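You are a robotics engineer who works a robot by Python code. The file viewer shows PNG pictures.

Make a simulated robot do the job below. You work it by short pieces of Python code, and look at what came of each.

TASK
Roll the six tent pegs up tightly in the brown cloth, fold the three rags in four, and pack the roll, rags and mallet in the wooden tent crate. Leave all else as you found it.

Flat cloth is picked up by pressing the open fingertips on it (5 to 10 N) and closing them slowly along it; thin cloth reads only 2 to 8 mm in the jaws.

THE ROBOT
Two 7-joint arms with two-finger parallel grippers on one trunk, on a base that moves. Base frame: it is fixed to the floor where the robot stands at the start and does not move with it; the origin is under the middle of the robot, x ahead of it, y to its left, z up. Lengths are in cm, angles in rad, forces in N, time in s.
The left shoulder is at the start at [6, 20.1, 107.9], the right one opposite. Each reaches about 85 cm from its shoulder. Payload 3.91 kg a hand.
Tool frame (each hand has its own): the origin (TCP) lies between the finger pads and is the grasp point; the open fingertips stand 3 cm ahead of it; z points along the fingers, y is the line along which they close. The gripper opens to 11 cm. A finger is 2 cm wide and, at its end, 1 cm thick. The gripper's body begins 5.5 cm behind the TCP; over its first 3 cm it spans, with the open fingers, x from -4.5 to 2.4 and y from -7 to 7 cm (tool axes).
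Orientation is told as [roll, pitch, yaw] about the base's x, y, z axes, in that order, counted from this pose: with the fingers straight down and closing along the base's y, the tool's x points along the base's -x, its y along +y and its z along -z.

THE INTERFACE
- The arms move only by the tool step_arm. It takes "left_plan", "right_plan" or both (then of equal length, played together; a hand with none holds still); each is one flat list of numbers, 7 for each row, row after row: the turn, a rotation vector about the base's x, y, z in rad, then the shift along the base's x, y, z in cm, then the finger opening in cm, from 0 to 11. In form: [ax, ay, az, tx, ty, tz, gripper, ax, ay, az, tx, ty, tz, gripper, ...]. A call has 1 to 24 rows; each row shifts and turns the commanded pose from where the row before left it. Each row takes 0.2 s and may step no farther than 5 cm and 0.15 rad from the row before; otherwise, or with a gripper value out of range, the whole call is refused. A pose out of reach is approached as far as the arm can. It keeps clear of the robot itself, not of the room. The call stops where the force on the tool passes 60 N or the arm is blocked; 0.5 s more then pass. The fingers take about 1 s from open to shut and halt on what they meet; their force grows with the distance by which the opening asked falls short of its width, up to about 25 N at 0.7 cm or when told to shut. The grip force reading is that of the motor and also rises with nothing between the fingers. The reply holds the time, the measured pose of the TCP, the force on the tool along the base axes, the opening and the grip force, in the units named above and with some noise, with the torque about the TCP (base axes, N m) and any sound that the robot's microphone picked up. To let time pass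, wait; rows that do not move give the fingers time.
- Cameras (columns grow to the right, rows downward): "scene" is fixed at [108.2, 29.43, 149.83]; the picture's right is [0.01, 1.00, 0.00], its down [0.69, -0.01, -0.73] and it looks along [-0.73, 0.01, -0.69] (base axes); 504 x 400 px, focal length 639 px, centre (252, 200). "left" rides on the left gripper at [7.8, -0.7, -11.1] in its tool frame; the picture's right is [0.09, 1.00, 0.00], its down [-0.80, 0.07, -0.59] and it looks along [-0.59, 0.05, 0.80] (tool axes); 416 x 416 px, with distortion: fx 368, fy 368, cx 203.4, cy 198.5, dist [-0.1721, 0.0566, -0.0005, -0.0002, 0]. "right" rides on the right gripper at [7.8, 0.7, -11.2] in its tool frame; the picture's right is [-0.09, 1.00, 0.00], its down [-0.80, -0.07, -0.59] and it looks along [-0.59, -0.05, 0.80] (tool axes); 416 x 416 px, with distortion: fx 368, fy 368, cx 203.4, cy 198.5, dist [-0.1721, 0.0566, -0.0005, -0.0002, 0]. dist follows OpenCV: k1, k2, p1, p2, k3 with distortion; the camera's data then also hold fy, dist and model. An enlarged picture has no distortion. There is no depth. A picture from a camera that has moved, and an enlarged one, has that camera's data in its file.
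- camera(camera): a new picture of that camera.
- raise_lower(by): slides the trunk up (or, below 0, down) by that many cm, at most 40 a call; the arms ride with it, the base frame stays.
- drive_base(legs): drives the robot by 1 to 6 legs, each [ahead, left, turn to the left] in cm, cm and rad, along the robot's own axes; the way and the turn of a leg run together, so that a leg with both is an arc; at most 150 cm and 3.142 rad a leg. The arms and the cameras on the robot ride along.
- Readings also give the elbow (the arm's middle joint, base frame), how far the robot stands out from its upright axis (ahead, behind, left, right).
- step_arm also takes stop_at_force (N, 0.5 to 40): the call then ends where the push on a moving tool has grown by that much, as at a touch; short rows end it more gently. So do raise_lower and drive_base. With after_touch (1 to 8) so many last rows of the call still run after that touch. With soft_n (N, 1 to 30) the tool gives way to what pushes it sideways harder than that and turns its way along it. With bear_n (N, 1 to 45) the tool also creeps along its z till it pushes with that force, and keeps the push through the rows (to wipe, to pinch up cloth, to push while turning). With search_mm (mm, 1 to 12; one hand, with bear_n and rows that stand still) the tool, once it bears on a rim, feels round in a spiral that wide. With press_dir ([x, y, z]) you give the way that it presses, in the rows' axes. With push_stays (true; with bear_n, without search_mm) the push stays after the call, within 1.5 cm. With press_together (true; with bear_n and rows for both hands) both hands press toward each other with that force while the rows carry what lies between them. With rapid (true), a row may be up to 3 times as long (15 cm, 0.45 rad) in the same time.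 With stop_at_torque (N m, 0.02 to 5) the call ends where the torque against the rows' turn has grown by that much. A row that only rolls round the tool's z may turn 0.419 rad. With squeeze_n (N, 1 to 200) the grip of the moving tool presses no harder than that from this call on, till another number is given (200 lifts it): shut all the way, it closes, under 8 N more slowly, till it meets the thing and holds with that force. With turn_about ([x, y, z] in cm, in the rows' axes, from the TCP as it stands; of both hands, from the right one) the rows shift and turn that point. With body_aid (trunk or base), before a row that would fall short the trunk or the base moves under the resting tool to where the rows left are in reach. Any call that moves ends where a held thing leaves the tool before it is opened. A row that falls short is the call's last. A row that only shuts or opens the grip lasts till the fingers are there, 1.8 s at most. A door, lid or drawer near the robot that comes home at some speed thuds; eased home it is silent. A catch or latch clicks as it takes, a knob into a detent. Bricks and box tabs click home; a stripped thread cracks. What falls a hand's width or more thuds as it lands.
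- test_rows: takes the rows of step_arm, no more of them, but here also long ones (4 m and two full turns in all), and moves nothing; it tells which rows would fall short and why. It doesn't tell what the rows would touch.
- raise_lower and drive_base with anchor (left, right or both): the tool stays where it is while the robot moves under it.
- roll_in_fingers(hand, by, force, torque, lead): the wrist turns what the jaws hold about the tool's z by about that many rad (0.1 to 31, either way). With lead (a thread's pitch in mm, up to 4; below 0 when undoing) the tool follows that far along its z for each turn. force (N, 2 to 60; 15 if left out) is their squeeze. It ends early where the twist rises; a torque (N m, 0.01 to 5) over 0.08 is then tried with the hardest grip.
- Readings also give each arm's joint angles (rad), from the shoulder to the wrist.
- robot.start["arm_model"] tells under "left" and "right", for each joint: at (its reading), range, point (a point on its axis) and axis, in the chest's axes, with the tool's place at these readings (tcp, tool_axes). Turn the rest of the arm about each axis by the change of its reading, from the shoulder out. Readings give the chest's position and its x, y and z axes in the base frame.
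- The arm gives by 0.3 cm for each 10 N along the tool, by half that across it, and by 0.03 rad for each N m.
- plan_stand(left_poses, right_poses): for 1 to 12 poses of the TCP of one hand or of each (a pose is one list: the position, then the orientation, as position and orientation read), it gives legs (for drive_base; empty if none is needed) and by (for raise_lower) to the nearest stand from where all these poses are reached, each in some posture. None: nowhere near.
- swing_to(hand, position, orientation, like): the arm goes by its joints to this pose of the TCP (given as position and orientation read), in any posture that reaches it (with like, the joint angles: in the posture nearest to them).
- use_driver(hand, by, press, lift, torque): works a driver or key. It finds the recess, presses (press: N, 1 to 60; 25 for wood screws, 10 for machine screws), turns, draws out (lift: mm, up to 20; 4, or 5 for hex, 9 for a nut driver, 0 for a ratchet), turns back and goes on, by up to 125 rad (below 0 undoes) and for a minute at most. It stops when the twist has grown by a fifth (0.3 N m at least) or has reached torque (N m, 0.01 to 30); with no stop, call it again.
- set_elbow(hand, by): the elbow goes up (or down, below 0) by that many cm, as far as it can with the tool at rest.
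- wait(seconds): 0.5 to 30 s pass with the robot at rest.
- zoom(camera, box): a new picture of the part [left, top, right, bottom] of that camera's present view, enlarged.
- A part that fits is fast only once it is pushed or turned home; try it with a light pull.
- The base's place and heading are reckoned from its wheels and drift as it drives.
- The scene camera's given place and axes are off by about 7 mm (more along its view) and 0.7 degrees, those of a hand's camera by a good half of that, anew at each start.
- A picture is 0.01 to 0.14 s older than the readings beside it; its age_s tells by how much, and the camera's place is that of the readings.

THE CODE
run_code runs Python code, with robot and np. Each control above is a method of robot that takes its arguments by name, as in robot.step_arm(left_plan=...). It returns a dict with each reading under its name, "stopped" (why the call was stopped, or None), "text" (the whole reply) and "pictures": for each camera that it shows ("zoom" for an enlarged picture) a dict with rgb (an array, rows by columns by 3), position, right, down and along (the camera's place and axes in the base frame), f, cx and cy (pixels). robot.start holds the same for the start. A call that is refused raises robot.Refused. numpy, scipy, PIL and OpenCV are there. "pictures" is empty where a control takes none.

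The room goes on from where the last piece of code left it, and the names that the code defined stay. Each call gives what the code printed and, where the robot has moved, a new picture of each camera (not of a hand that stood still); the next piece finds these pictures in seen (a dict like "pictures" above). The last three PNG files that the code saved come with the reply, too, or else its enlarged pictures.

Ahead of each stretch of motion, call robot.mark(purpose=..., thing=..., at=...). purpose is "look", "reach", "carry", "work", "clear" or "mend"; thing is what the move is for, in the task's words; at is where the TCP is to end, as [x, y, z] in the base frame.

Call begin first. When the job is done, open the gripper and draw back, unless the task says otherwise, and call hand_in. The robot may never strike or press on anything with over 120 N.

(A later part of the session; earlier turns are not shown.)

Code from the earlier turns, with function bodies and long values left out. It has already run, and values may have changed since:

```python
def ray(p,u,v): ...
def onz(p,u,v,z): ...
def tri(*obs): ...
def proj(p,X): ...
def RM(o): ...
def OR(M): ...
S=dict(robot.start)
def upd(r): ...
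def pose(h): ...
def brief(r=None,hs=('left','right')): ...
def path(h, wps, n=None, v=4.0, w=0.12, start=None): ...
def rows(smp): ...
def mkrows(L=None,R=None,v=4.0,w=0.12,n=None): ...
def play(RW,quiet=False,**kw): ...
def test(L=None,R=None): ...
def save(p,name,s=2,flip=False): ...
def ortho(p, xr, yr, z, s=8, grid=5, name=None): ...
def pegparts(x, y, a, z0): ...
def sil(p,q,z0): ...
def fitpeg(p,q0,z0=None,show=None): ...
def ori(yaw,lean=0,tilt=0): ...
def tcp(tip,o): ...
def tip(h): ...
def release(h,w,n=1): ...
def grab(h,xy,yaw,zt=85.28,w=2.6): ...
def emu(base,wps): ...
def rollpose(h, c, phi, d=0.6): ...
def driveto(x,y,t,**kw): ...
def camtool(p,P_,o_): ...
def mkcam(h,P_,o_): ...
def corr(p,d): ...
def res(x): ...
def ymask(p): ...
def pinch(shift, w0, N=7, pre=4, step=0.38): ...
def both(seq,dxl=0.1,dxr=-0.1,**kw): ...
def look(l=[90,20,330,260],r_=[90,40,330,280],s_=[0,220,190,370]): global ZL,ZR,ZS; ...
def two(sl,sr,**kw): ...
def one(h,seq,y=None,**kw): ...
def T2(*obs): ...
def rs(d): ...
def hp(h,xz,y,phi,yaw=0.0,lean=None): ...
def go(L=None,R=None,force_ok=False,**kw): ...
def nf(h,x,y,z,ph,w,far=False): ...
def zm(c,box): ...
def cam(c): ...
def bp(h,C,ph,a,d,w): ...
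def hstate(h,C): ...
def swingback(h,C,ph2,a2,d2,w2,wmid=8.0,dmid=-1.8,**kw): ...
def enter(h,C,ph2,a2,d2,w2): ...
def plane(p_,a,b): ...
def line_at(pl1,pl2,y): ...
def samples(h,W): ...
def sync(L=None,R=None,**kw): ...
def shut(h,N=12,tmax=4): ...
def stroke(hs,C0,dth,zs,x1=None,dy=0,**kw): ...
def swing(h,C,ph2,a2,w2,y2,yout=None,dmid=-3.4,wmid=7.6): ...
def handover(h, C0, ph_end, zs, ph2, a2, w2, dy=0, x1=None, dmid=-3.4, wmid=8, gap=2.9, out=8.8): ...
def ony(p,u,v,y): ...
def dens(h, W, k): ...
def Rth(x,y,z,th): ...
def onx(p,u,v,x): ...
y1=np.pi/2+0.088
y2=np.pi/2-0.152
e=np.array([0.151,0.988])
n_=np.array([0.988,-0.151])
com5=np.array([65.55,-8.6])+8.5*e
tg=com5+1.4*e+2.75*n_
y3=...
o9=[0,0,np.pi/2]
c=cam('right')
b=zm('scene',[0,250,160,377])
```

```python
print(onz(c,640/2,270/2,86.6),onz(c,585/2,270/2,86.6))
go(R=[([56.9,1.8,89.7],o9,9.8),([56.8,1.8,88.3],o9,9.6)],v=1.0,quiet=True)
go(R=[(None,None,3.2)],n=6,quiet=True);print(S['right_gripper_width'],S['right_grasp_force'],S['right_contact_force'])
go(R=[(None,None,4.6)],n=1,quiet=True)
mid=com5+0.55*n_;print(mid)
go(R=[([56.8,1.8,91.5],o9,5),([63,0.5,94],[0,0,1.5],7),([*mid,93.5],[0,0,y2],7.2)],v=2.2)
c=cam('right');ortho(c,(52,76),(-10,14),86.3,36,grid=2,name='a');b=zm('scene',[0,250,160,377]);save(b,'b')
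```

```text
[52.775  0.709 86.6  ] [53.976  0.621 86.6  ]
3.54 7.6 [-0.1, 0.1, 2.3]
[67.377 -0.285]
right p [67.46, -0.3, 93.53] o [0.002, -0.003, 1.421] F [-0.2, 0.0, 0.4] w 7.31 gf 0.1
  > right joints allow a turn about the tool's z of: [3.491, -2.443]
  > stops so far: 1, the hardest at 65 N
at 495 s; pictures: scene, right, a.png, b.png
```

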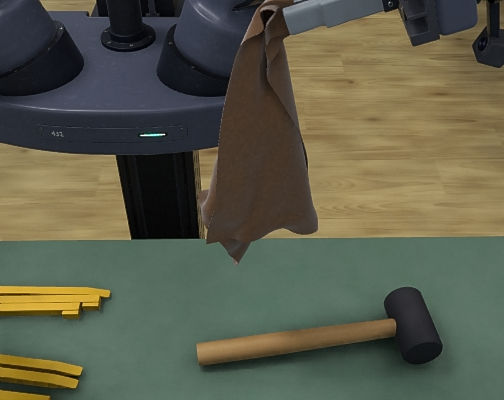

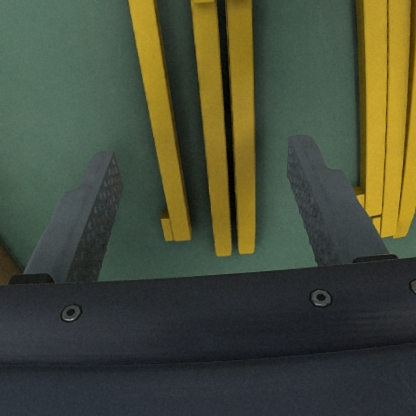

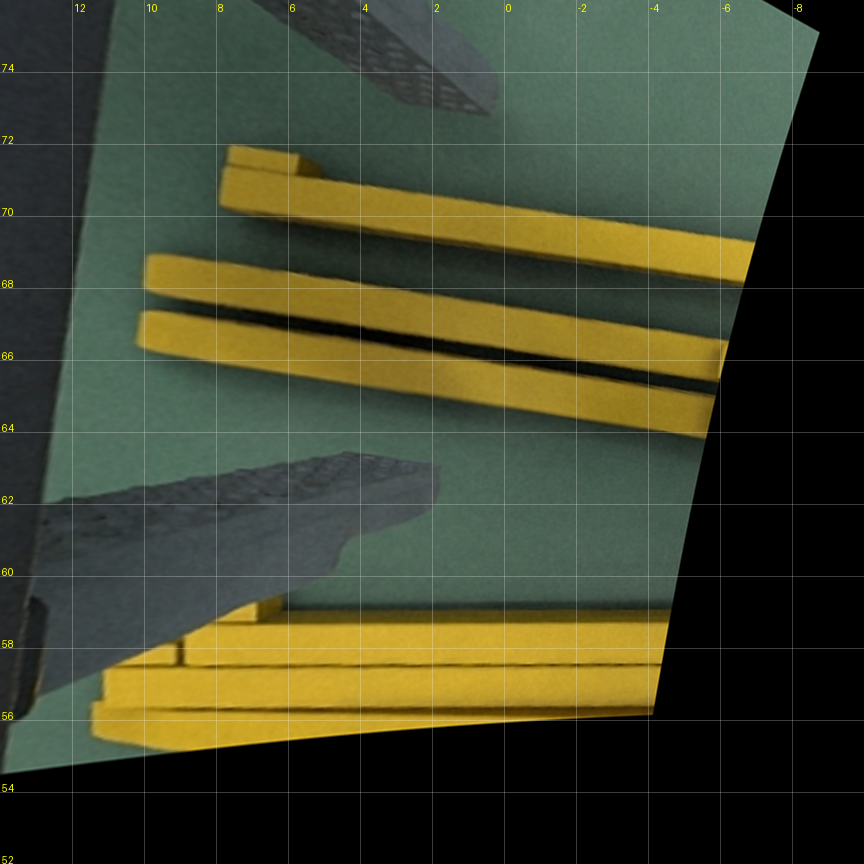

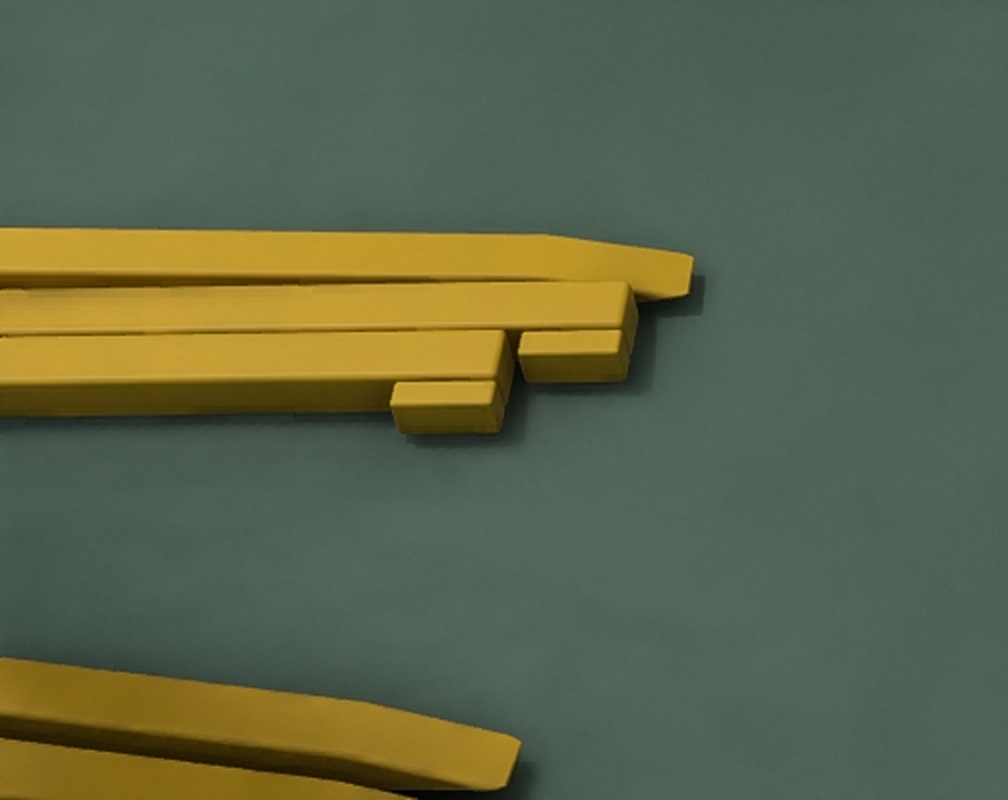

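```python
import inspect
pr=cam('right'); ps=cam('scene'); pl=cam('left')
save(pr,'a',flip=True); save(ps,'b'); save(pl,'c',flip=True)
print(pose('left'),pose('right'))
```

```text
(array([ 61.11,  35.84, 127.02]), array([-0.01 , -1.243, -1.564])) (array([67.46, -0.3 , 93.53]), array([ 0.002, -0.003,  1.421]))
at 495 s; pictures: a.png, b.png, c.png
```

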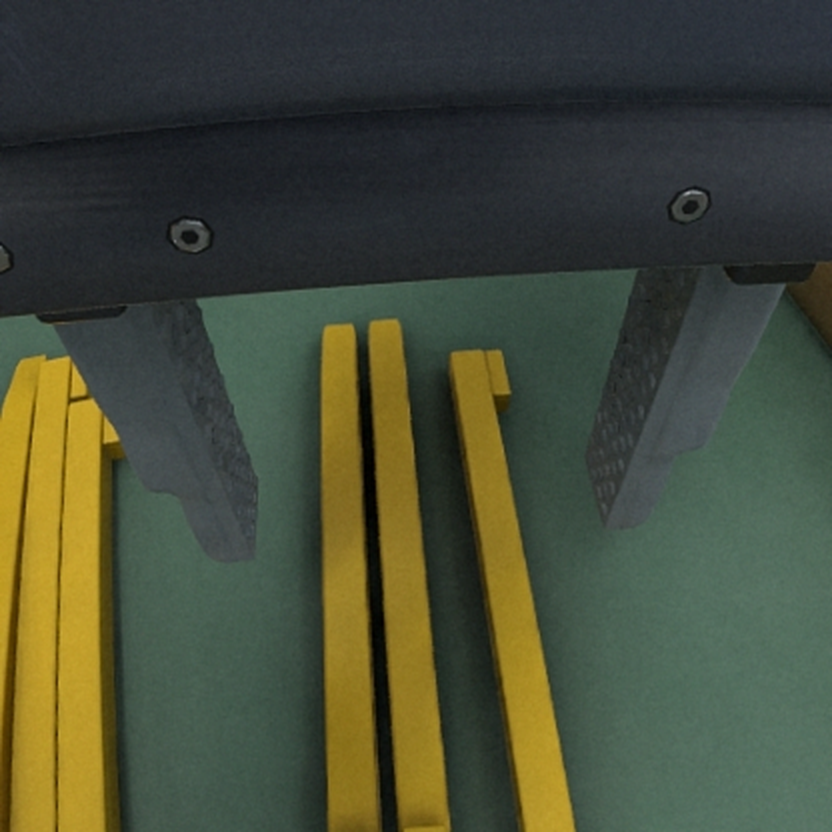

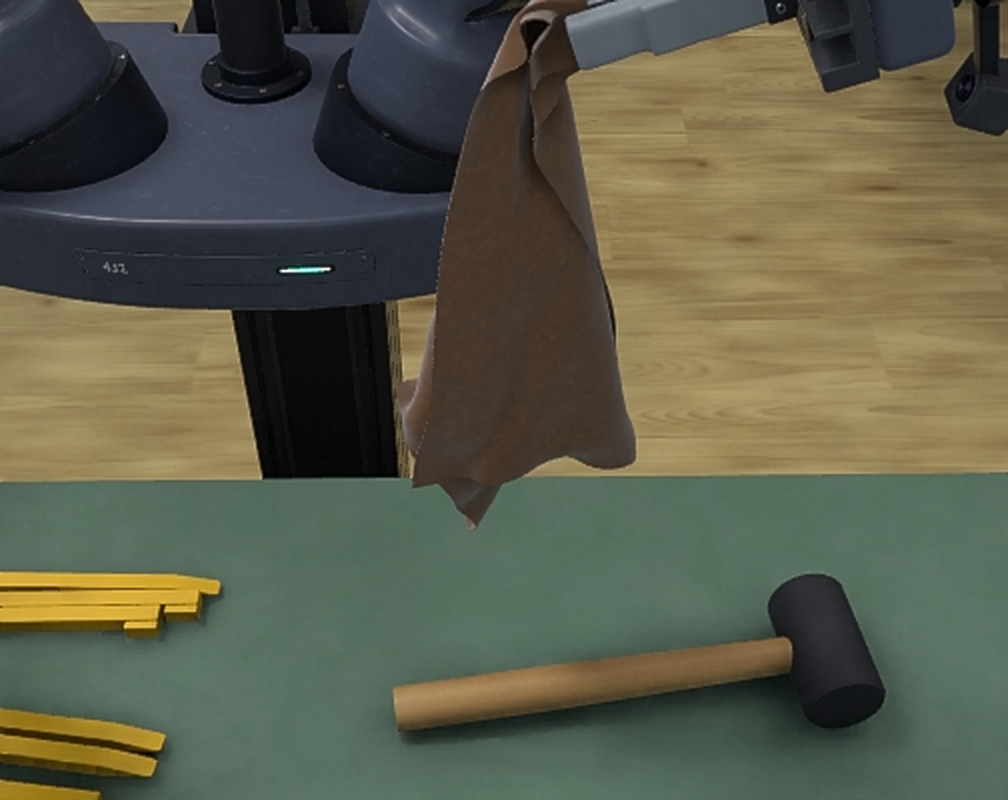

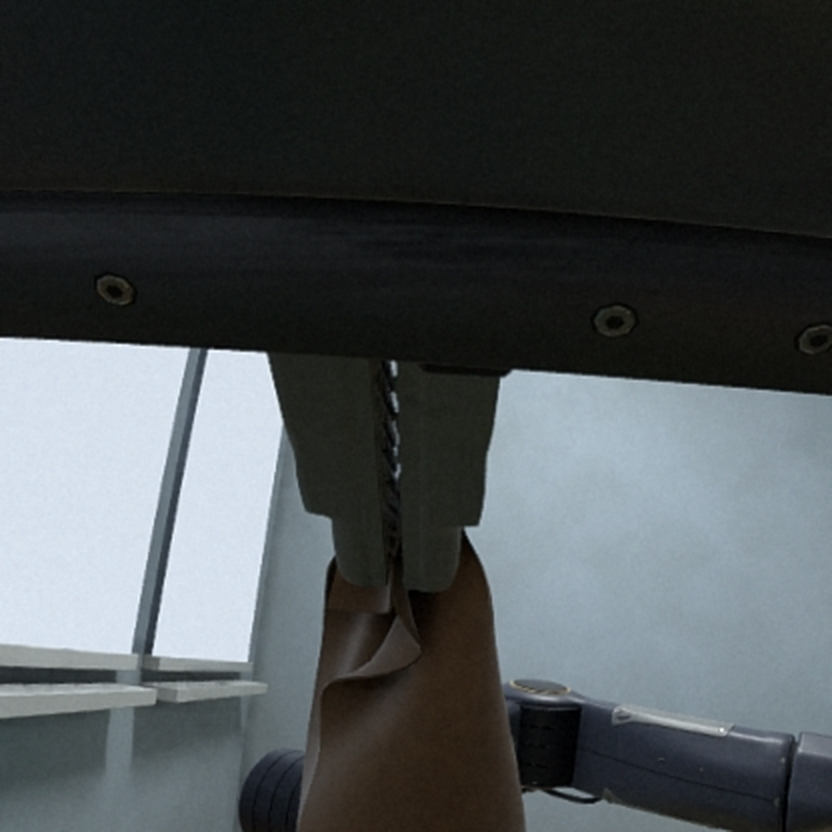

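```python
robot.mark(purpose='mend',thing='tent pegs (top row)',at=[67.4,-0.3,88.35])
o2=[0,0,y2]
r=go(R=[([67.42,-0.3,88.35],o2,7.3)],v=1.5,stop_at_force=5)
if not r['stopped']:
    r=play({'right':[[0,0,0,0,0,0,w] for w in (6.5,5.8,5.1,4.5,4.0,3.5,3.0,0)]},squeeze_n=16)
    r=upd(robot.wait(seconds=0.5));brief(r,('right',))
pr=cam('right');save(pr,'a',flip=True)
```

```text
right p [67.37, -0.3, 88.33] o [0.002, -0.003, 1.421] F [0.0, 0.1, 0.7] w 7.31 gf 0.1
  > right joints allow a turn about the tool's z of: [3.491, -2.443]
  > stops so far: 1, the hardest at 65 N
right p [67.32, -0.29, 88.41] o [-0.002, 0.0, 1.421] F [0.1, 0.4, 2.4] w 3.51 gf 14.5
  > right joints allow a turn about the tool's z of: [3.491, -2.443]
  > stops so far: 1, the hardest at 65 N
right p [67.32, -0.29, 88.41] o [-0.002, 0.0, 1.421] F [0.3, 0.6, 2.6] w 3.51 gf 14.6
  > stops so far: 1, the hardest at 65 N
at 511 s; pictures: scene, right, a.png
```

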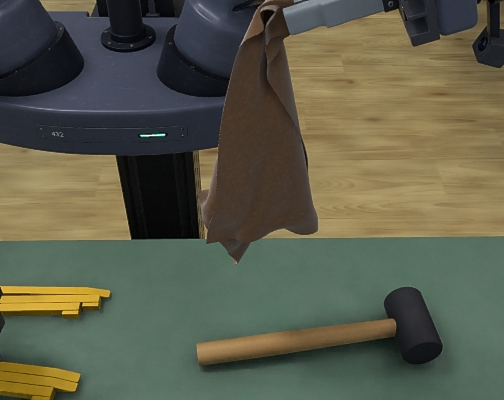

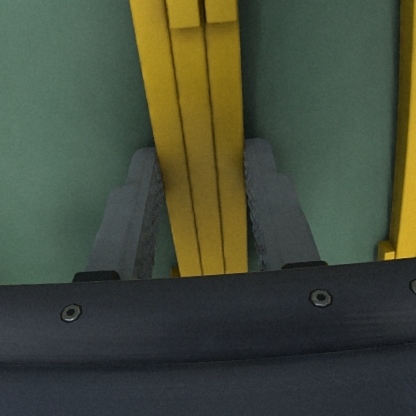

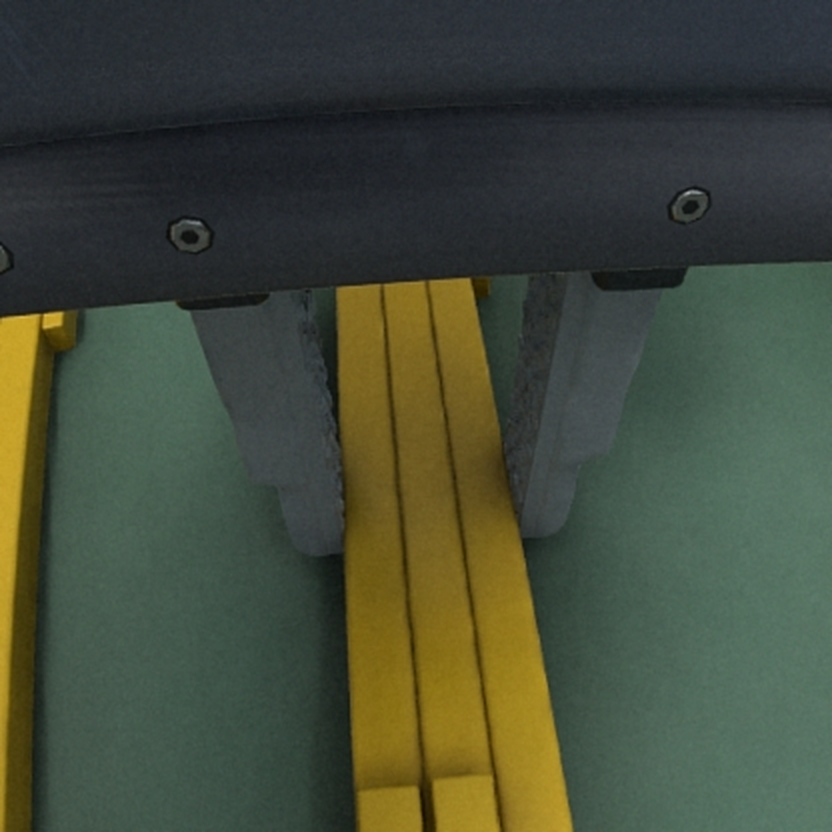

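```python
robot.mark(purpose='mend',thing='tent pegs (top row onto bottom row)',at=[56.85,1.3,91.0])
play({'right':[[0]*7]},squeeze_n=22,quiet=True)
r=go(R=[([67.3,-0.3,91.6],o2,0),([62,0.6,92.3],[0,0,(y2+np.pi/2)/2],0),([56.85,1.3,91.4],o9,0)],v=1.3)
pr=cam('right');save(pr,'a',flip=True)
z=zm('scene',[0,250,160,377]);save(z,'b',s=2)
```

```text
right p [56.88, 1.27, 91.35] o [-0.007, -0.003, 1.567] F [0.2, -0.1, -0.3] w 3.51 gf 19.6
  > right joints allow a turn about the tool's z of: [3.316, -2.618]
  > stops so far: 1, the hardest at 65 N
at 515 s; pictures: scene, right, a.png, b.png
```

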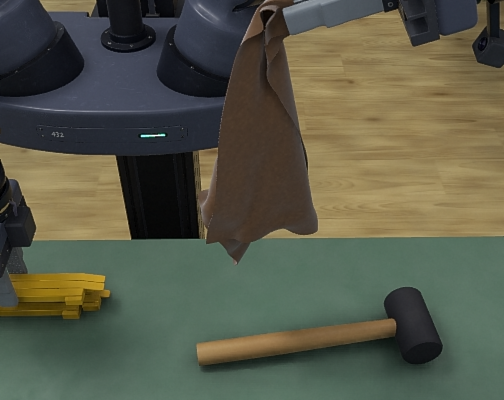

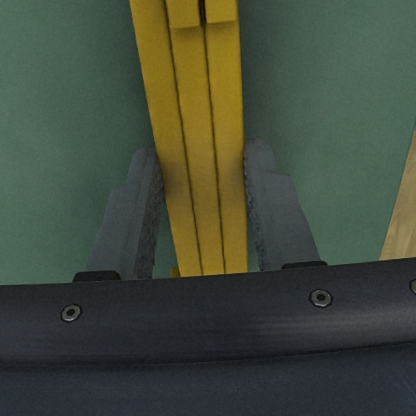

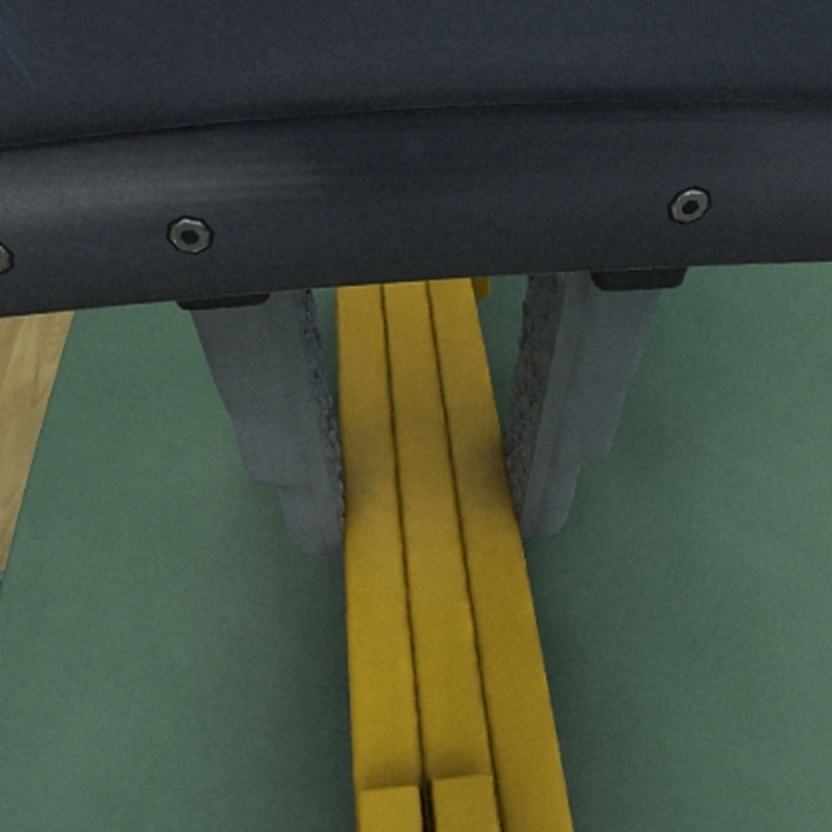

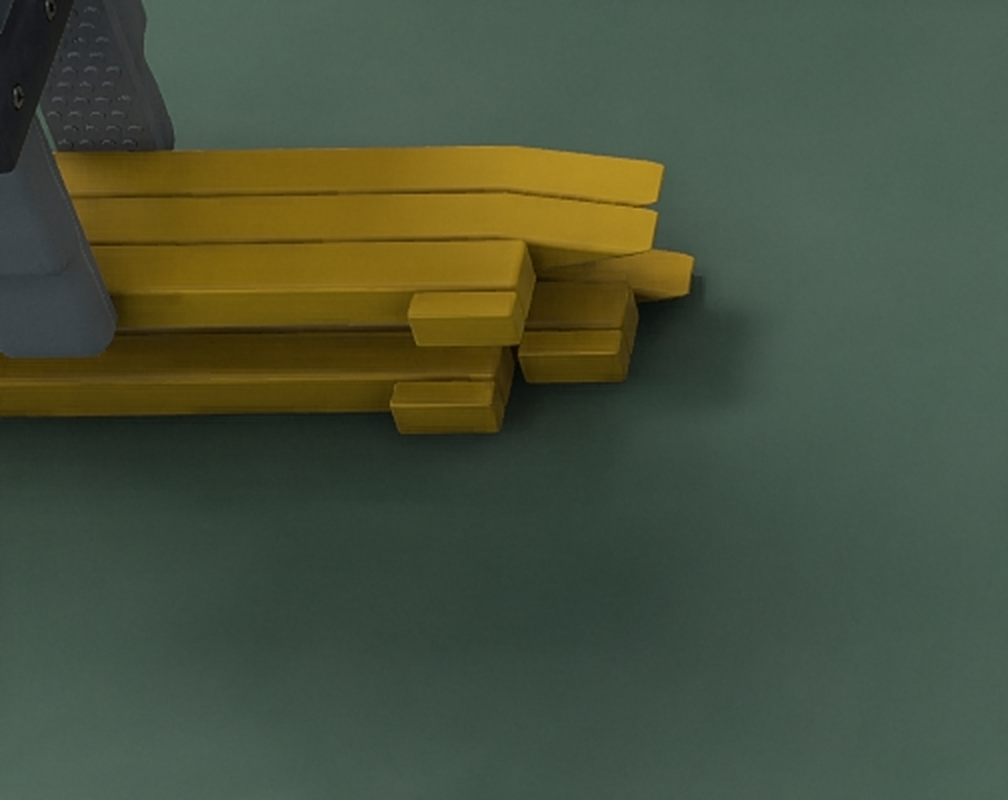

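```python
robot.mark(purpose='mend',thing='tent pegs (top row onto bottom row)',at=[56.85,1.3,89.8])
r=play({'right':dens('right',[([56.85,1.3,89.7],o9,0)],6)},stop_at_force=2.5)
pr=cam('right');save(pr,'a',flip=True)
z=zm('scene',[0,250,160,377]);save(z,'b',s=2)
```

```text
right p [56.82, 1.37, 90.17] o [0.002, 0.002, 1.567] F [-0.1, 0.0, -0.5] w 3.51 gf 19.7
STOPPED: stopped in row 6 (right hand): the force on the tool changed by as much as was asked; the commanded pose now lies on the row's line, as far along as the tool got
  > right joints allow a turn about the tool's z of: [3.316, -2.618]
  > stops so far: 1, the hardest at 65 N
  > stopped in row 6 (right hand): the force on the tool changed by as much as was asked; the commanded pose now lies on the row's line, as far along as the tool got
at 518 s; pictures: scene, right, a.png, b.png
```

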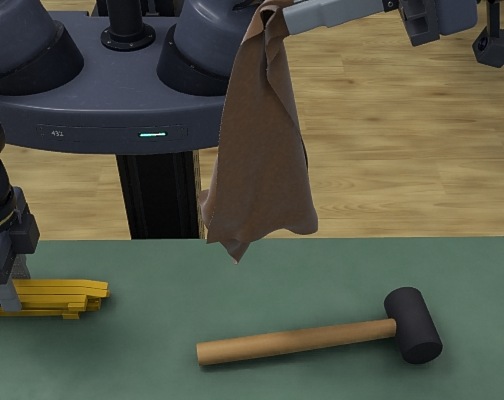

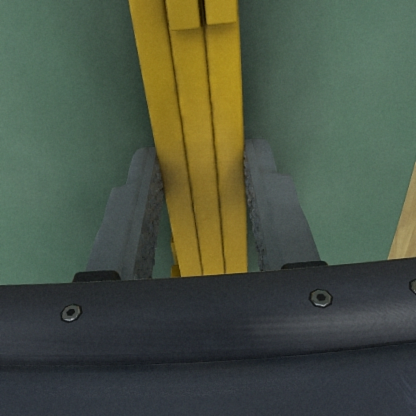

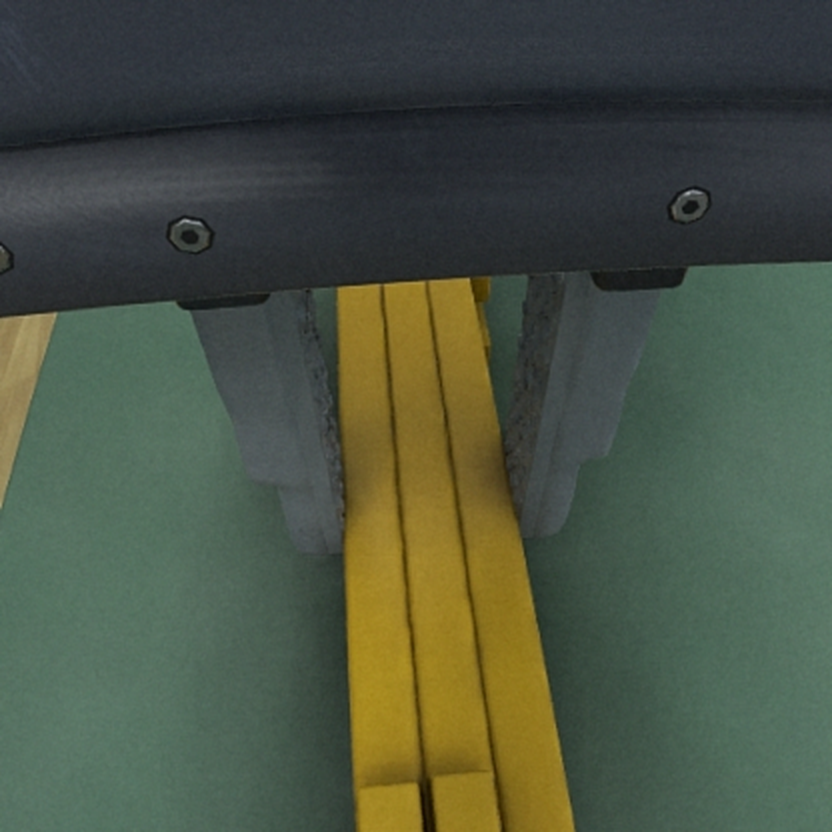

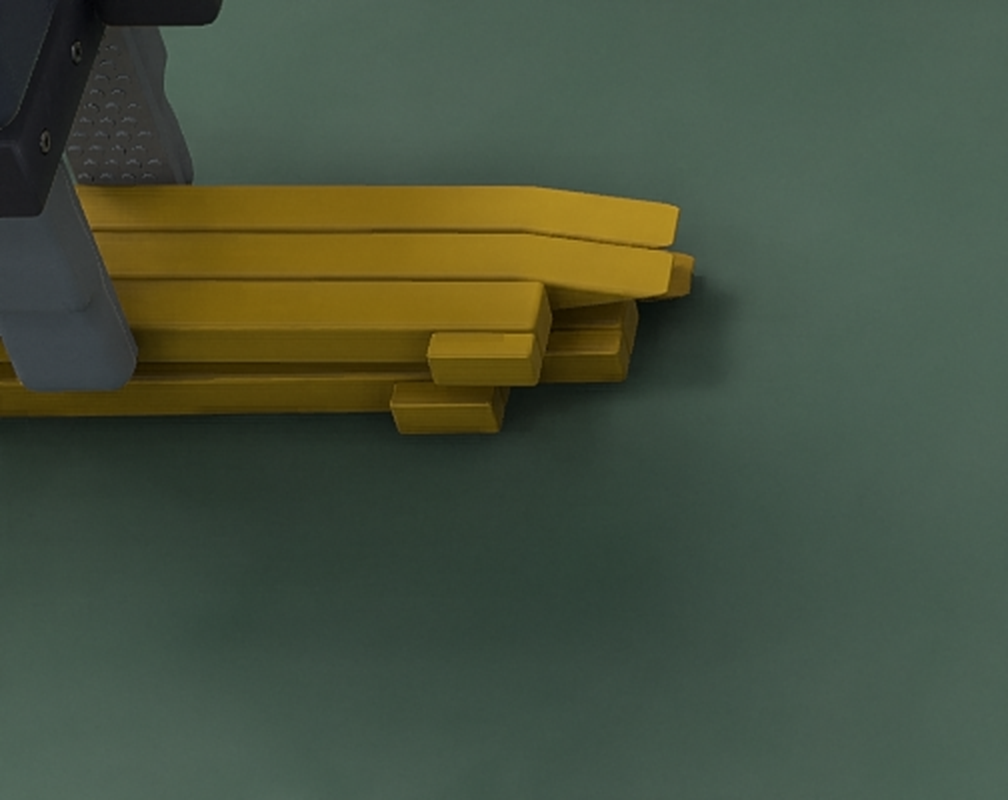

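```python
robot.mark(purpose='clear',thing='tent pegs',at=[56.85,1.3,96])
r=play({'right':[[0,0,0,0,0,-0.15,0],[0,0,0,0,0,0,3.9],[0,0,0,0,0,0,3.9],[0,0,0,0,0,0,3.9],[0,0,0,0,0,0,4.3],[0,0,0,0,0,0,4.6]]})
r=go(R=[([56.85,1.3,93],o9,4.8),([56.85,1.3,97],o9,4.8)],v=1.5,squeeze_n=200)
pr=cam('right');save(pr,'a',flip=True)
z=zm('scene',[0,250,160,377]);save(z,'b',s=2)
z=zm('scene',[160,0,360,280]);save(z,'c',s=2)
```

```text
right p [56.9, 1.33, 89.99] o [0.003, 0.003, 1.569] F [0.0, 0.0, 0.4] w 4.61 gf 0.0
  > right joints allow a turn about the tool's z of: [3.316, -2.618]
  > stops so far: 1, the hardest at 65 N
right p [56.79, 1.32, 97.02] o [0.005, 0.005, 1.567] F [-0.3, 0.0, 0.3] w 4.9 gf 0.1
  > right joints allow a turn about the tool's z of: [5.236, -2.618]
  > stops so far: 1, the hardest at 65 N
at 522 s; pictures: scene, right, a.png, b.png, c.png
```

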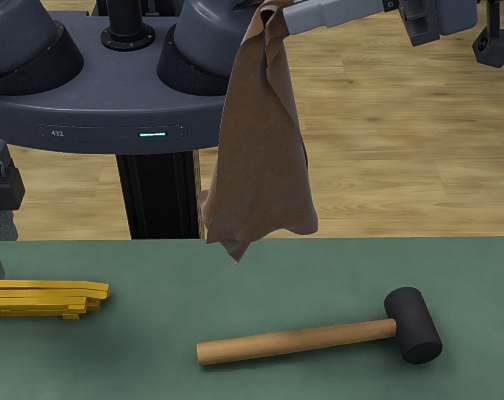

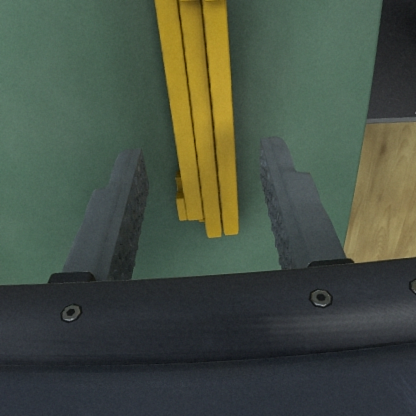

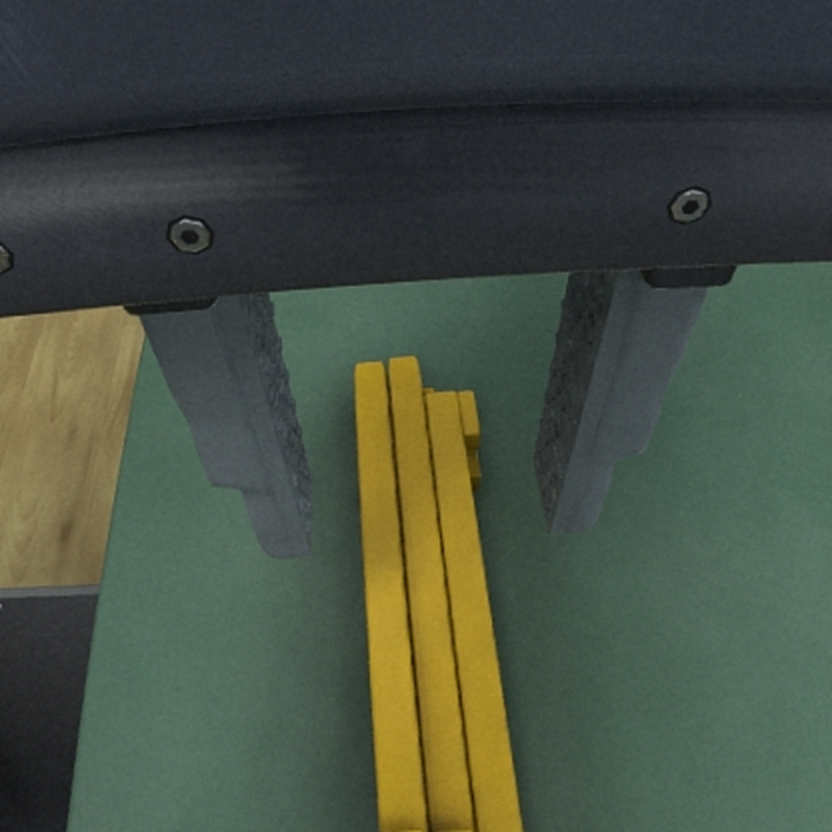

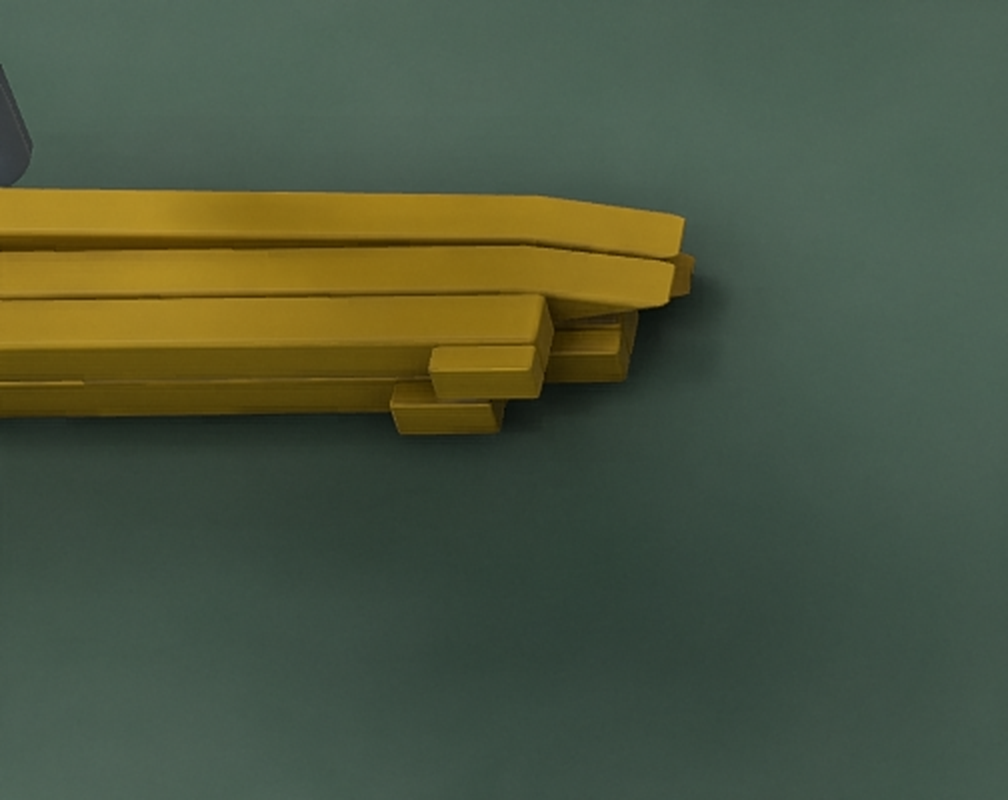

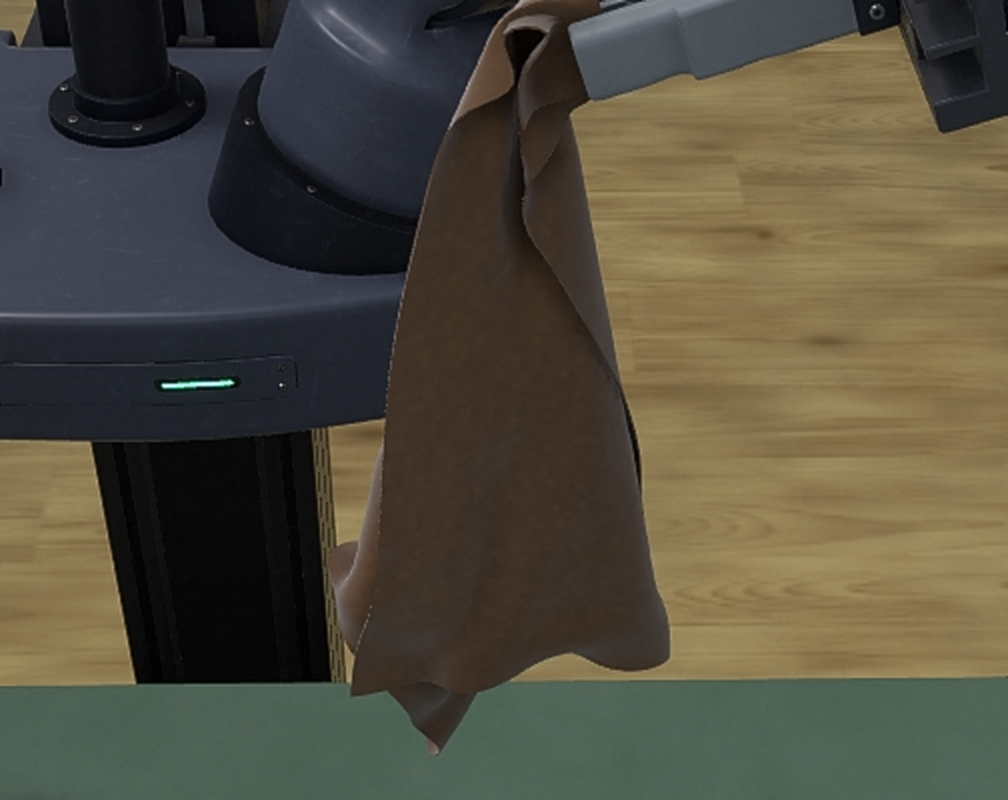

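```python
P1=hp('right',(60.5,101.5),13,0,0,1.1)
print(P1)
W=[(*hp('right',(58,98),6,0,0,0.45),5.5),(*P1,6)]
t=test(R=W)
if 'every row is in reach' in t['text']:
    robot.mark(purpose='reach',thing='brown cloth (second corner)',at=[float(x) for x in P1[0]])
    r=go(R=W)
    pr=cam('right');save(pr,'a',flip=True)
    pl=cam('left')
```

```text
(array([ 60.5  ,  10.326, 102.861]), array([ 0.   , -1.1  ,  1.571]))
every row is in reach
right p [60.58, 10.28, 102.82] o [-0.014, -1.105, 1.576] F [-0.6, 0.2, 1.7] w 5.89 gf 0.0
  > right joints allow a turn about the tool's z of: [5.411, -2.269]
  > stops so far: 1, the hardest at 65 N
at 524 s; pictures: scene, right, a.png
```

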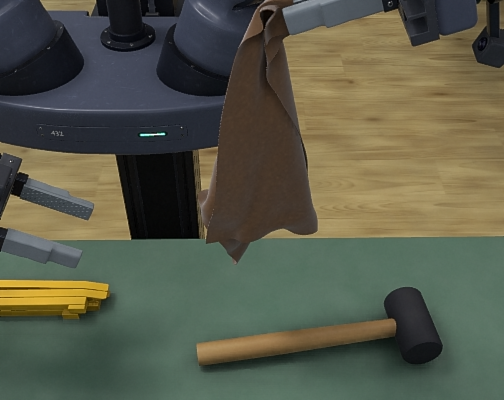

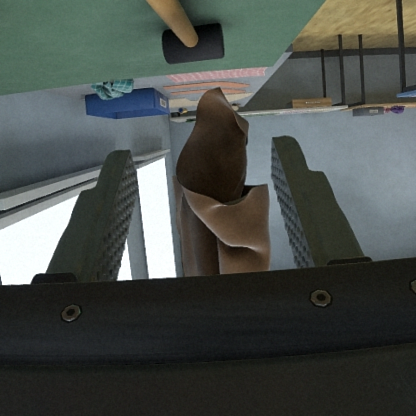

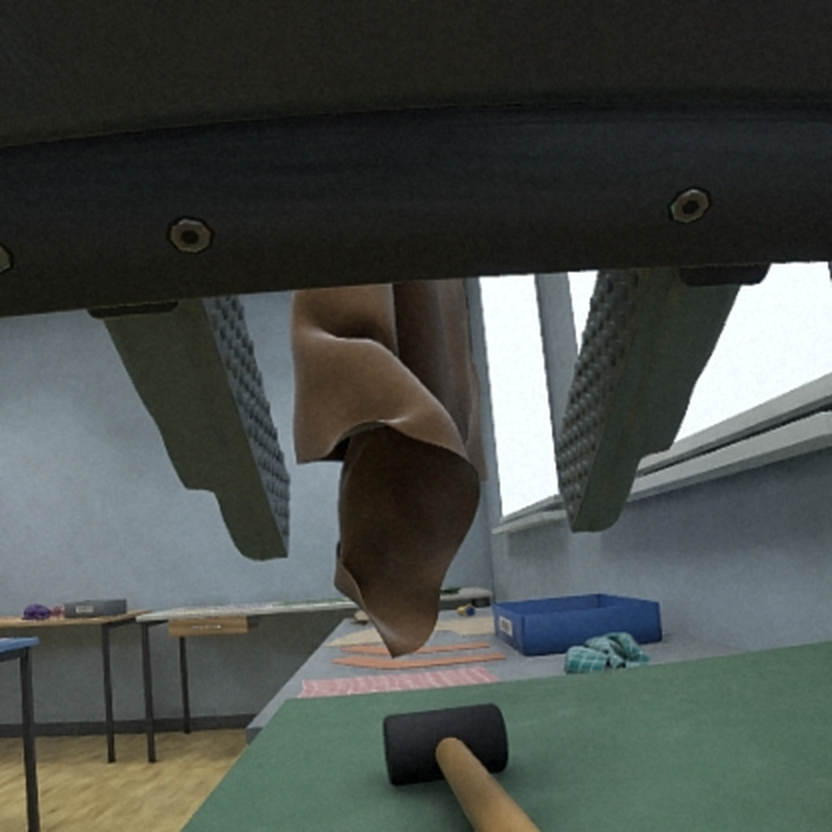

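```python
zr=zm('right',[120,70,330,280]);save(zr,'a',flip=True)
zs=zm('scene',[180,160,330,279]);save(zs,'b',s=2)
print(zr['rgb'].shape,zs['rgb'].shape)
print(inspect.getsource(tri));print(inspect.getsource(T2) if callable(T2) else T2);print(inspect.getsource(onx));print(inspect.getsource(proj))
```

```text
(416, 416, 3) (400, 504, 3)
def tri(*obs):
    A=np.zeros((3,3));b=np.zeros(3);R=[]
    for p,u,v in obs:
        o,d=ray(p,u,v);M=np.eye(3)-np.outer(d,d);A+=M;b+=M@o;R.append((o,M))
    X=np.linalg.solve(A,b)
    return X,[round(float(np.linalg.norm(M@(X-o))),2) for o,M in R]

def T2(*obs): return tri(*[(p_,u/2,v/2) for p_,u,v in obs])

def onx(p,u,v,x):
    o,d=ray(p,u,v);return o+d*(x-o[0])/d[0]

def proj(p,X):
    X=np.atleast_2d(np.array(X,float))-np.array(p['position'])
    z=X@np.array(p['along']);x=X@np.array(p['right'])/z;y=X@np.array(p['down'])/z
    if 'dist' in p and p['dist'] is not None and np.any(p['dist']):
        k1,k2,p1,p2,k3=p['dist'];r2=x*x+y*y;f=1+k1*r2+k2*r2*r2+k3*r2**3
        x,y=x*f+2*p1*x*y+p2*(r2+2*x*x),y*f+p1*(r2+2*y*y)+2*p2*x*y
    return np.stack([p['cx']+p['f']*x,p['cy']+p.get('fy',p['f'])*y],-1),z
at 524 s; pictures: a.png, b.png
```

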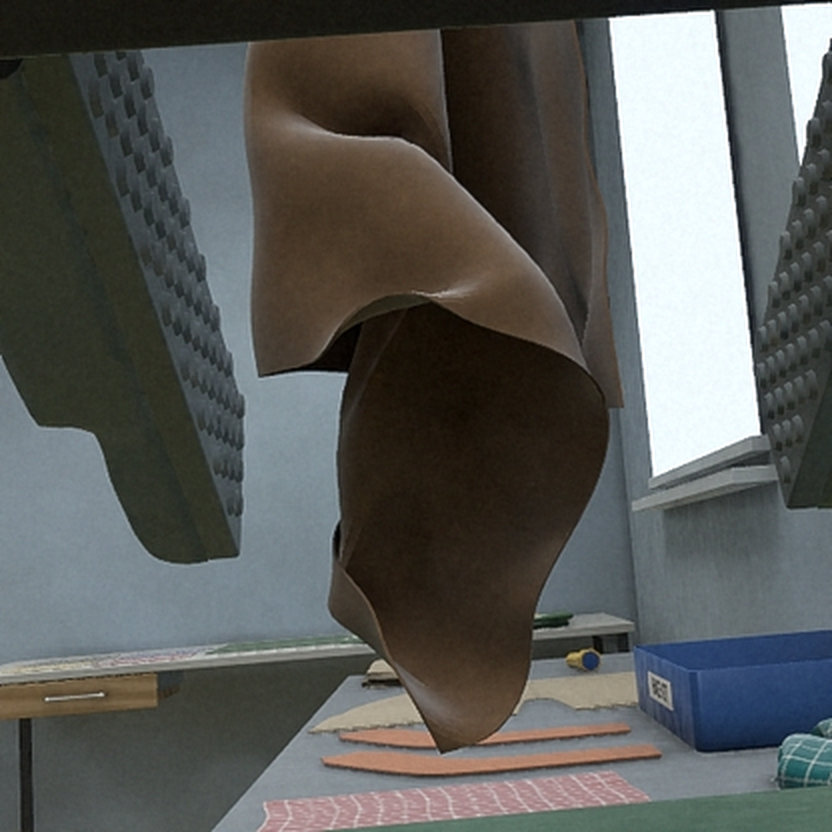

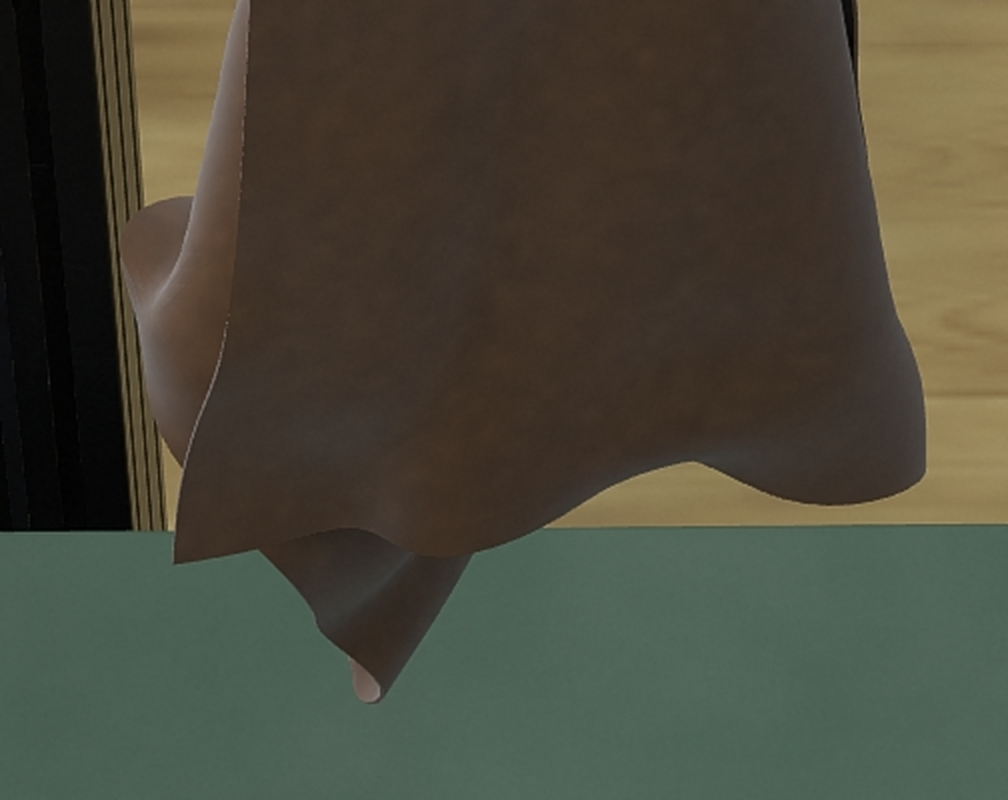

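```python
F=lambda u,v:(832-u,832-v)
A,e=T2((zr,*F(622,406)),(zs,175,563));print('A',A,e)
D,e=T2((zr,*F(442,752)),(zs,368,702));print('diag',D,e)
# edge above the corner: follow by epipolar search
for (u,v) in [(615,330),(607,260),(605,215),(592,170),(580,60)]:
    best=None
    pts=np.array([(175,563),(182,480),(200,420),(222,360),(232,300),(240,200),(246,100),(250,0)],float)
    for i in range(len(pts)-1):
        for f in np.linspace(0,1,20):
            q=pts[i]*(1-f)+pts[i+1]*f
            X,e=T2((zr,*F(u,v)),(zs,*q))
            if best is None or e[0]<best[1][0]: best=(X,e,q)
    print((u,v),best)
# bulge
for q,s in [((340,137),(125,235)),((258,375),(150,205)),((600,395),(265,550))]:
    print(q,T2((zr,*F(*q)),(zs,*s)))
for y in (24,26,28,30): print(y,[ony(zr,F(*q)[0]/2,F(*q)[1]/2,y).round(1) for q in [(605,405),(540,270),(400,140),(258,375)]])
```

```text
A [ 63.825  25.888 103.429] [0.02, 0.02]
diag [59.86  28.703 96.237] [0.36, 0.36]
(615, 330) (array([ 63.828,  26.064, 105.086]), [0.01, 0.01], array([181.632, 484.368]))
(607, 260) (array([ 63.861,  26.455, 106.677]), [0.01, 0.01], array([203.474, 410.526]))
(605, 215) (array([ 63.944,  26.77 , 107.763]), [0.0, 0.0], array([222., 360.]))
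(592, 170) (array([ 63.765,  26.959, 108.863]), [0.01, 0.01], array([232.421, 294.737]))
(580, 60) (array([ 63.749,  27.204, 111.532]), [0.01, 0.01], array([242.842, 152.632]))
(340, 137) (array([ 59.347,  24.78 , 108.022]), [1.53, 1.53])
(258, 375) (array([ 56.535,  25.253, 104.371]), [0.19, 0.19])
(600, 395) (array([ 63.668,  27.251, 103.743]), [0.17, 0.17])
24 [array([ 63.2,  24. , 103.3]), array([ 62.2,  24. , 106. ]), array([ 59.6,  24. , 108.9]), array([ 56.6,  24. , 104.3])]
26 [array([ 63.5,  26. , 103.5]), array([ 62.3,  26. , 106.5]), array([ 59.6,  26. , 109.5]), array([ 56.3,  26. , 104.6])]
28 [array([ 63.7,  28. , 103.7]), array([ 62.5,  28. , 106.9]), array([ 59.6,  28. , 110.1]), array([ 56.1,  28. , 104.9])]
30 [array([ 64. ,  30. , 103.9]), array([ 62.7,  30. , 107.3]), array([ 59.5,  30. , 110.8]), array([ 55.8,  30. , 105.2])]
at 524 s; pictures: none, as the robot has not moved
```

```python
P2=hp('right',(64.3,108.6),25.2,0,0,1.1)
robot.mark(purpose='reach',thing='brown cloth (second corner)',at=[float(x) for x in P2[0]])
r=go(R=[(*P2,2.6)],v=2.5)
pr=cam('right');save(pr,'a',flip=True)
zs=zm('scene',[130,140,300,275]);save(zs,'b',s=2)
```

```text
right p [64.23, 22.63, 109.95] o [0.002, -1.1, 1.576] F [-0.3, 0.6, 1.2] w 2.61 gf 0.0
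  > right joints allow a turn about the tool's z of: [5.061, -2.443]
  > stops so far: 1, the hardest at 65 N
at 526 s; pictures: scene, right, a.png, b.png
```

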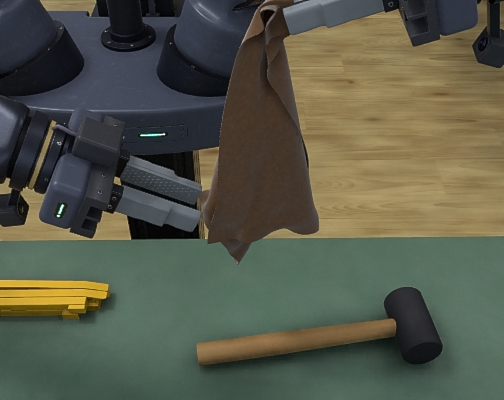

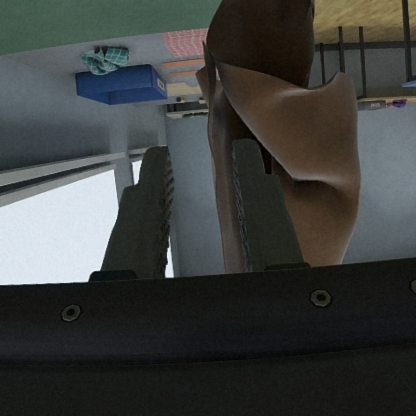

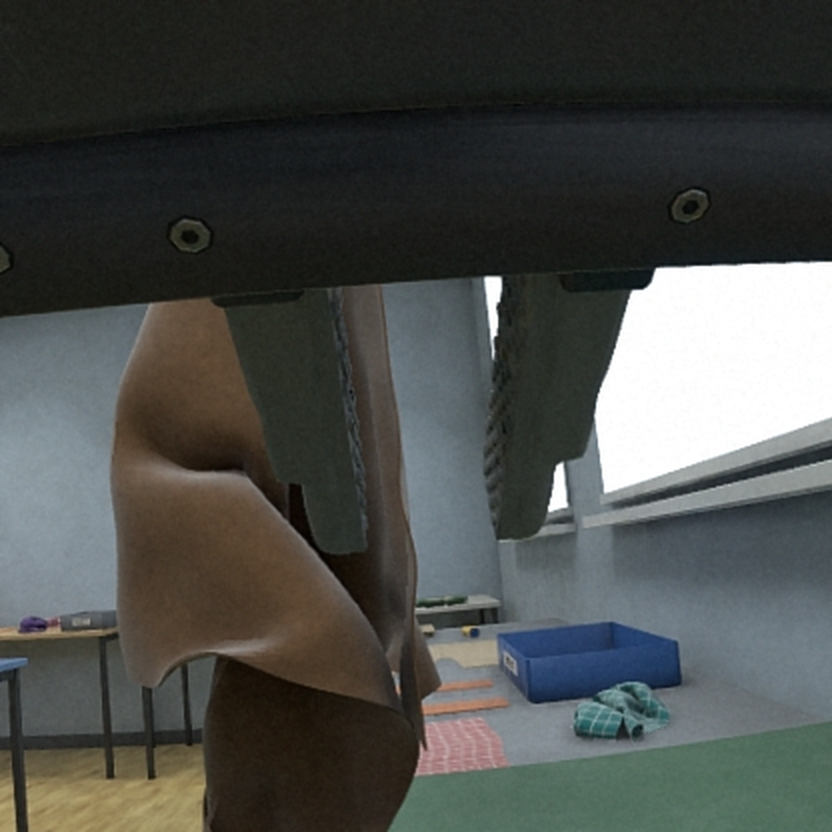

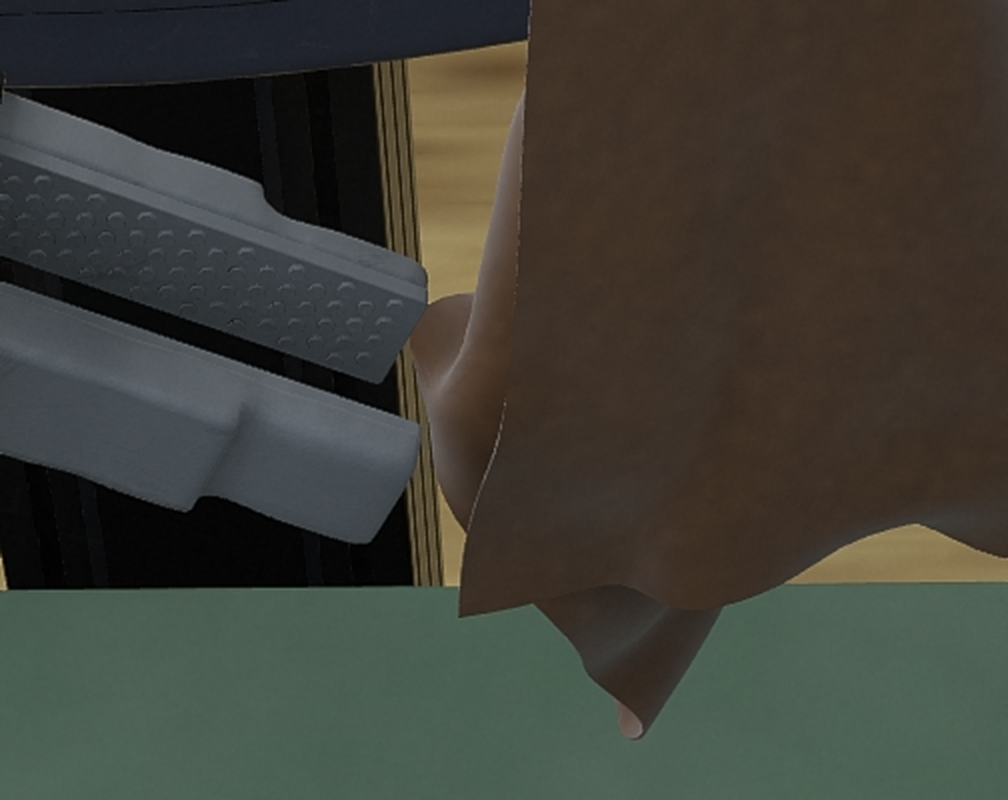

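```python
P3=hp('right',(64.3,108.2),29.0,0,0,1.1);P4=hp('right',(64.45,104.9),28.7,0,0,1.1)
robot.mark(purpose='reach',thing='brown cloth (second corner)',at=[float(x) for x in P4[0]])
r=go(R=[(*P3,2.4),(*P4,1.6)],v=1.0)
zr=zm('right',[120,50,330,260]);save(zr,'a',flip=True)
zs=zm('scene',[130,140,300,275]);save(zs,'b',s=2)
```

```text
right p [64.49, 25.95, 106.27] o [0.007, -1.098, 1.564] F [-0.4, 0.5, 1.8] w 1.59 gf 0.1
  > right joints allow a turn about the tool's z of: [5.061, -2.443]
  > stops so far: 1, the hardest at 65 N
at 528 s; pictures: scene, right, a.png, b.png
```

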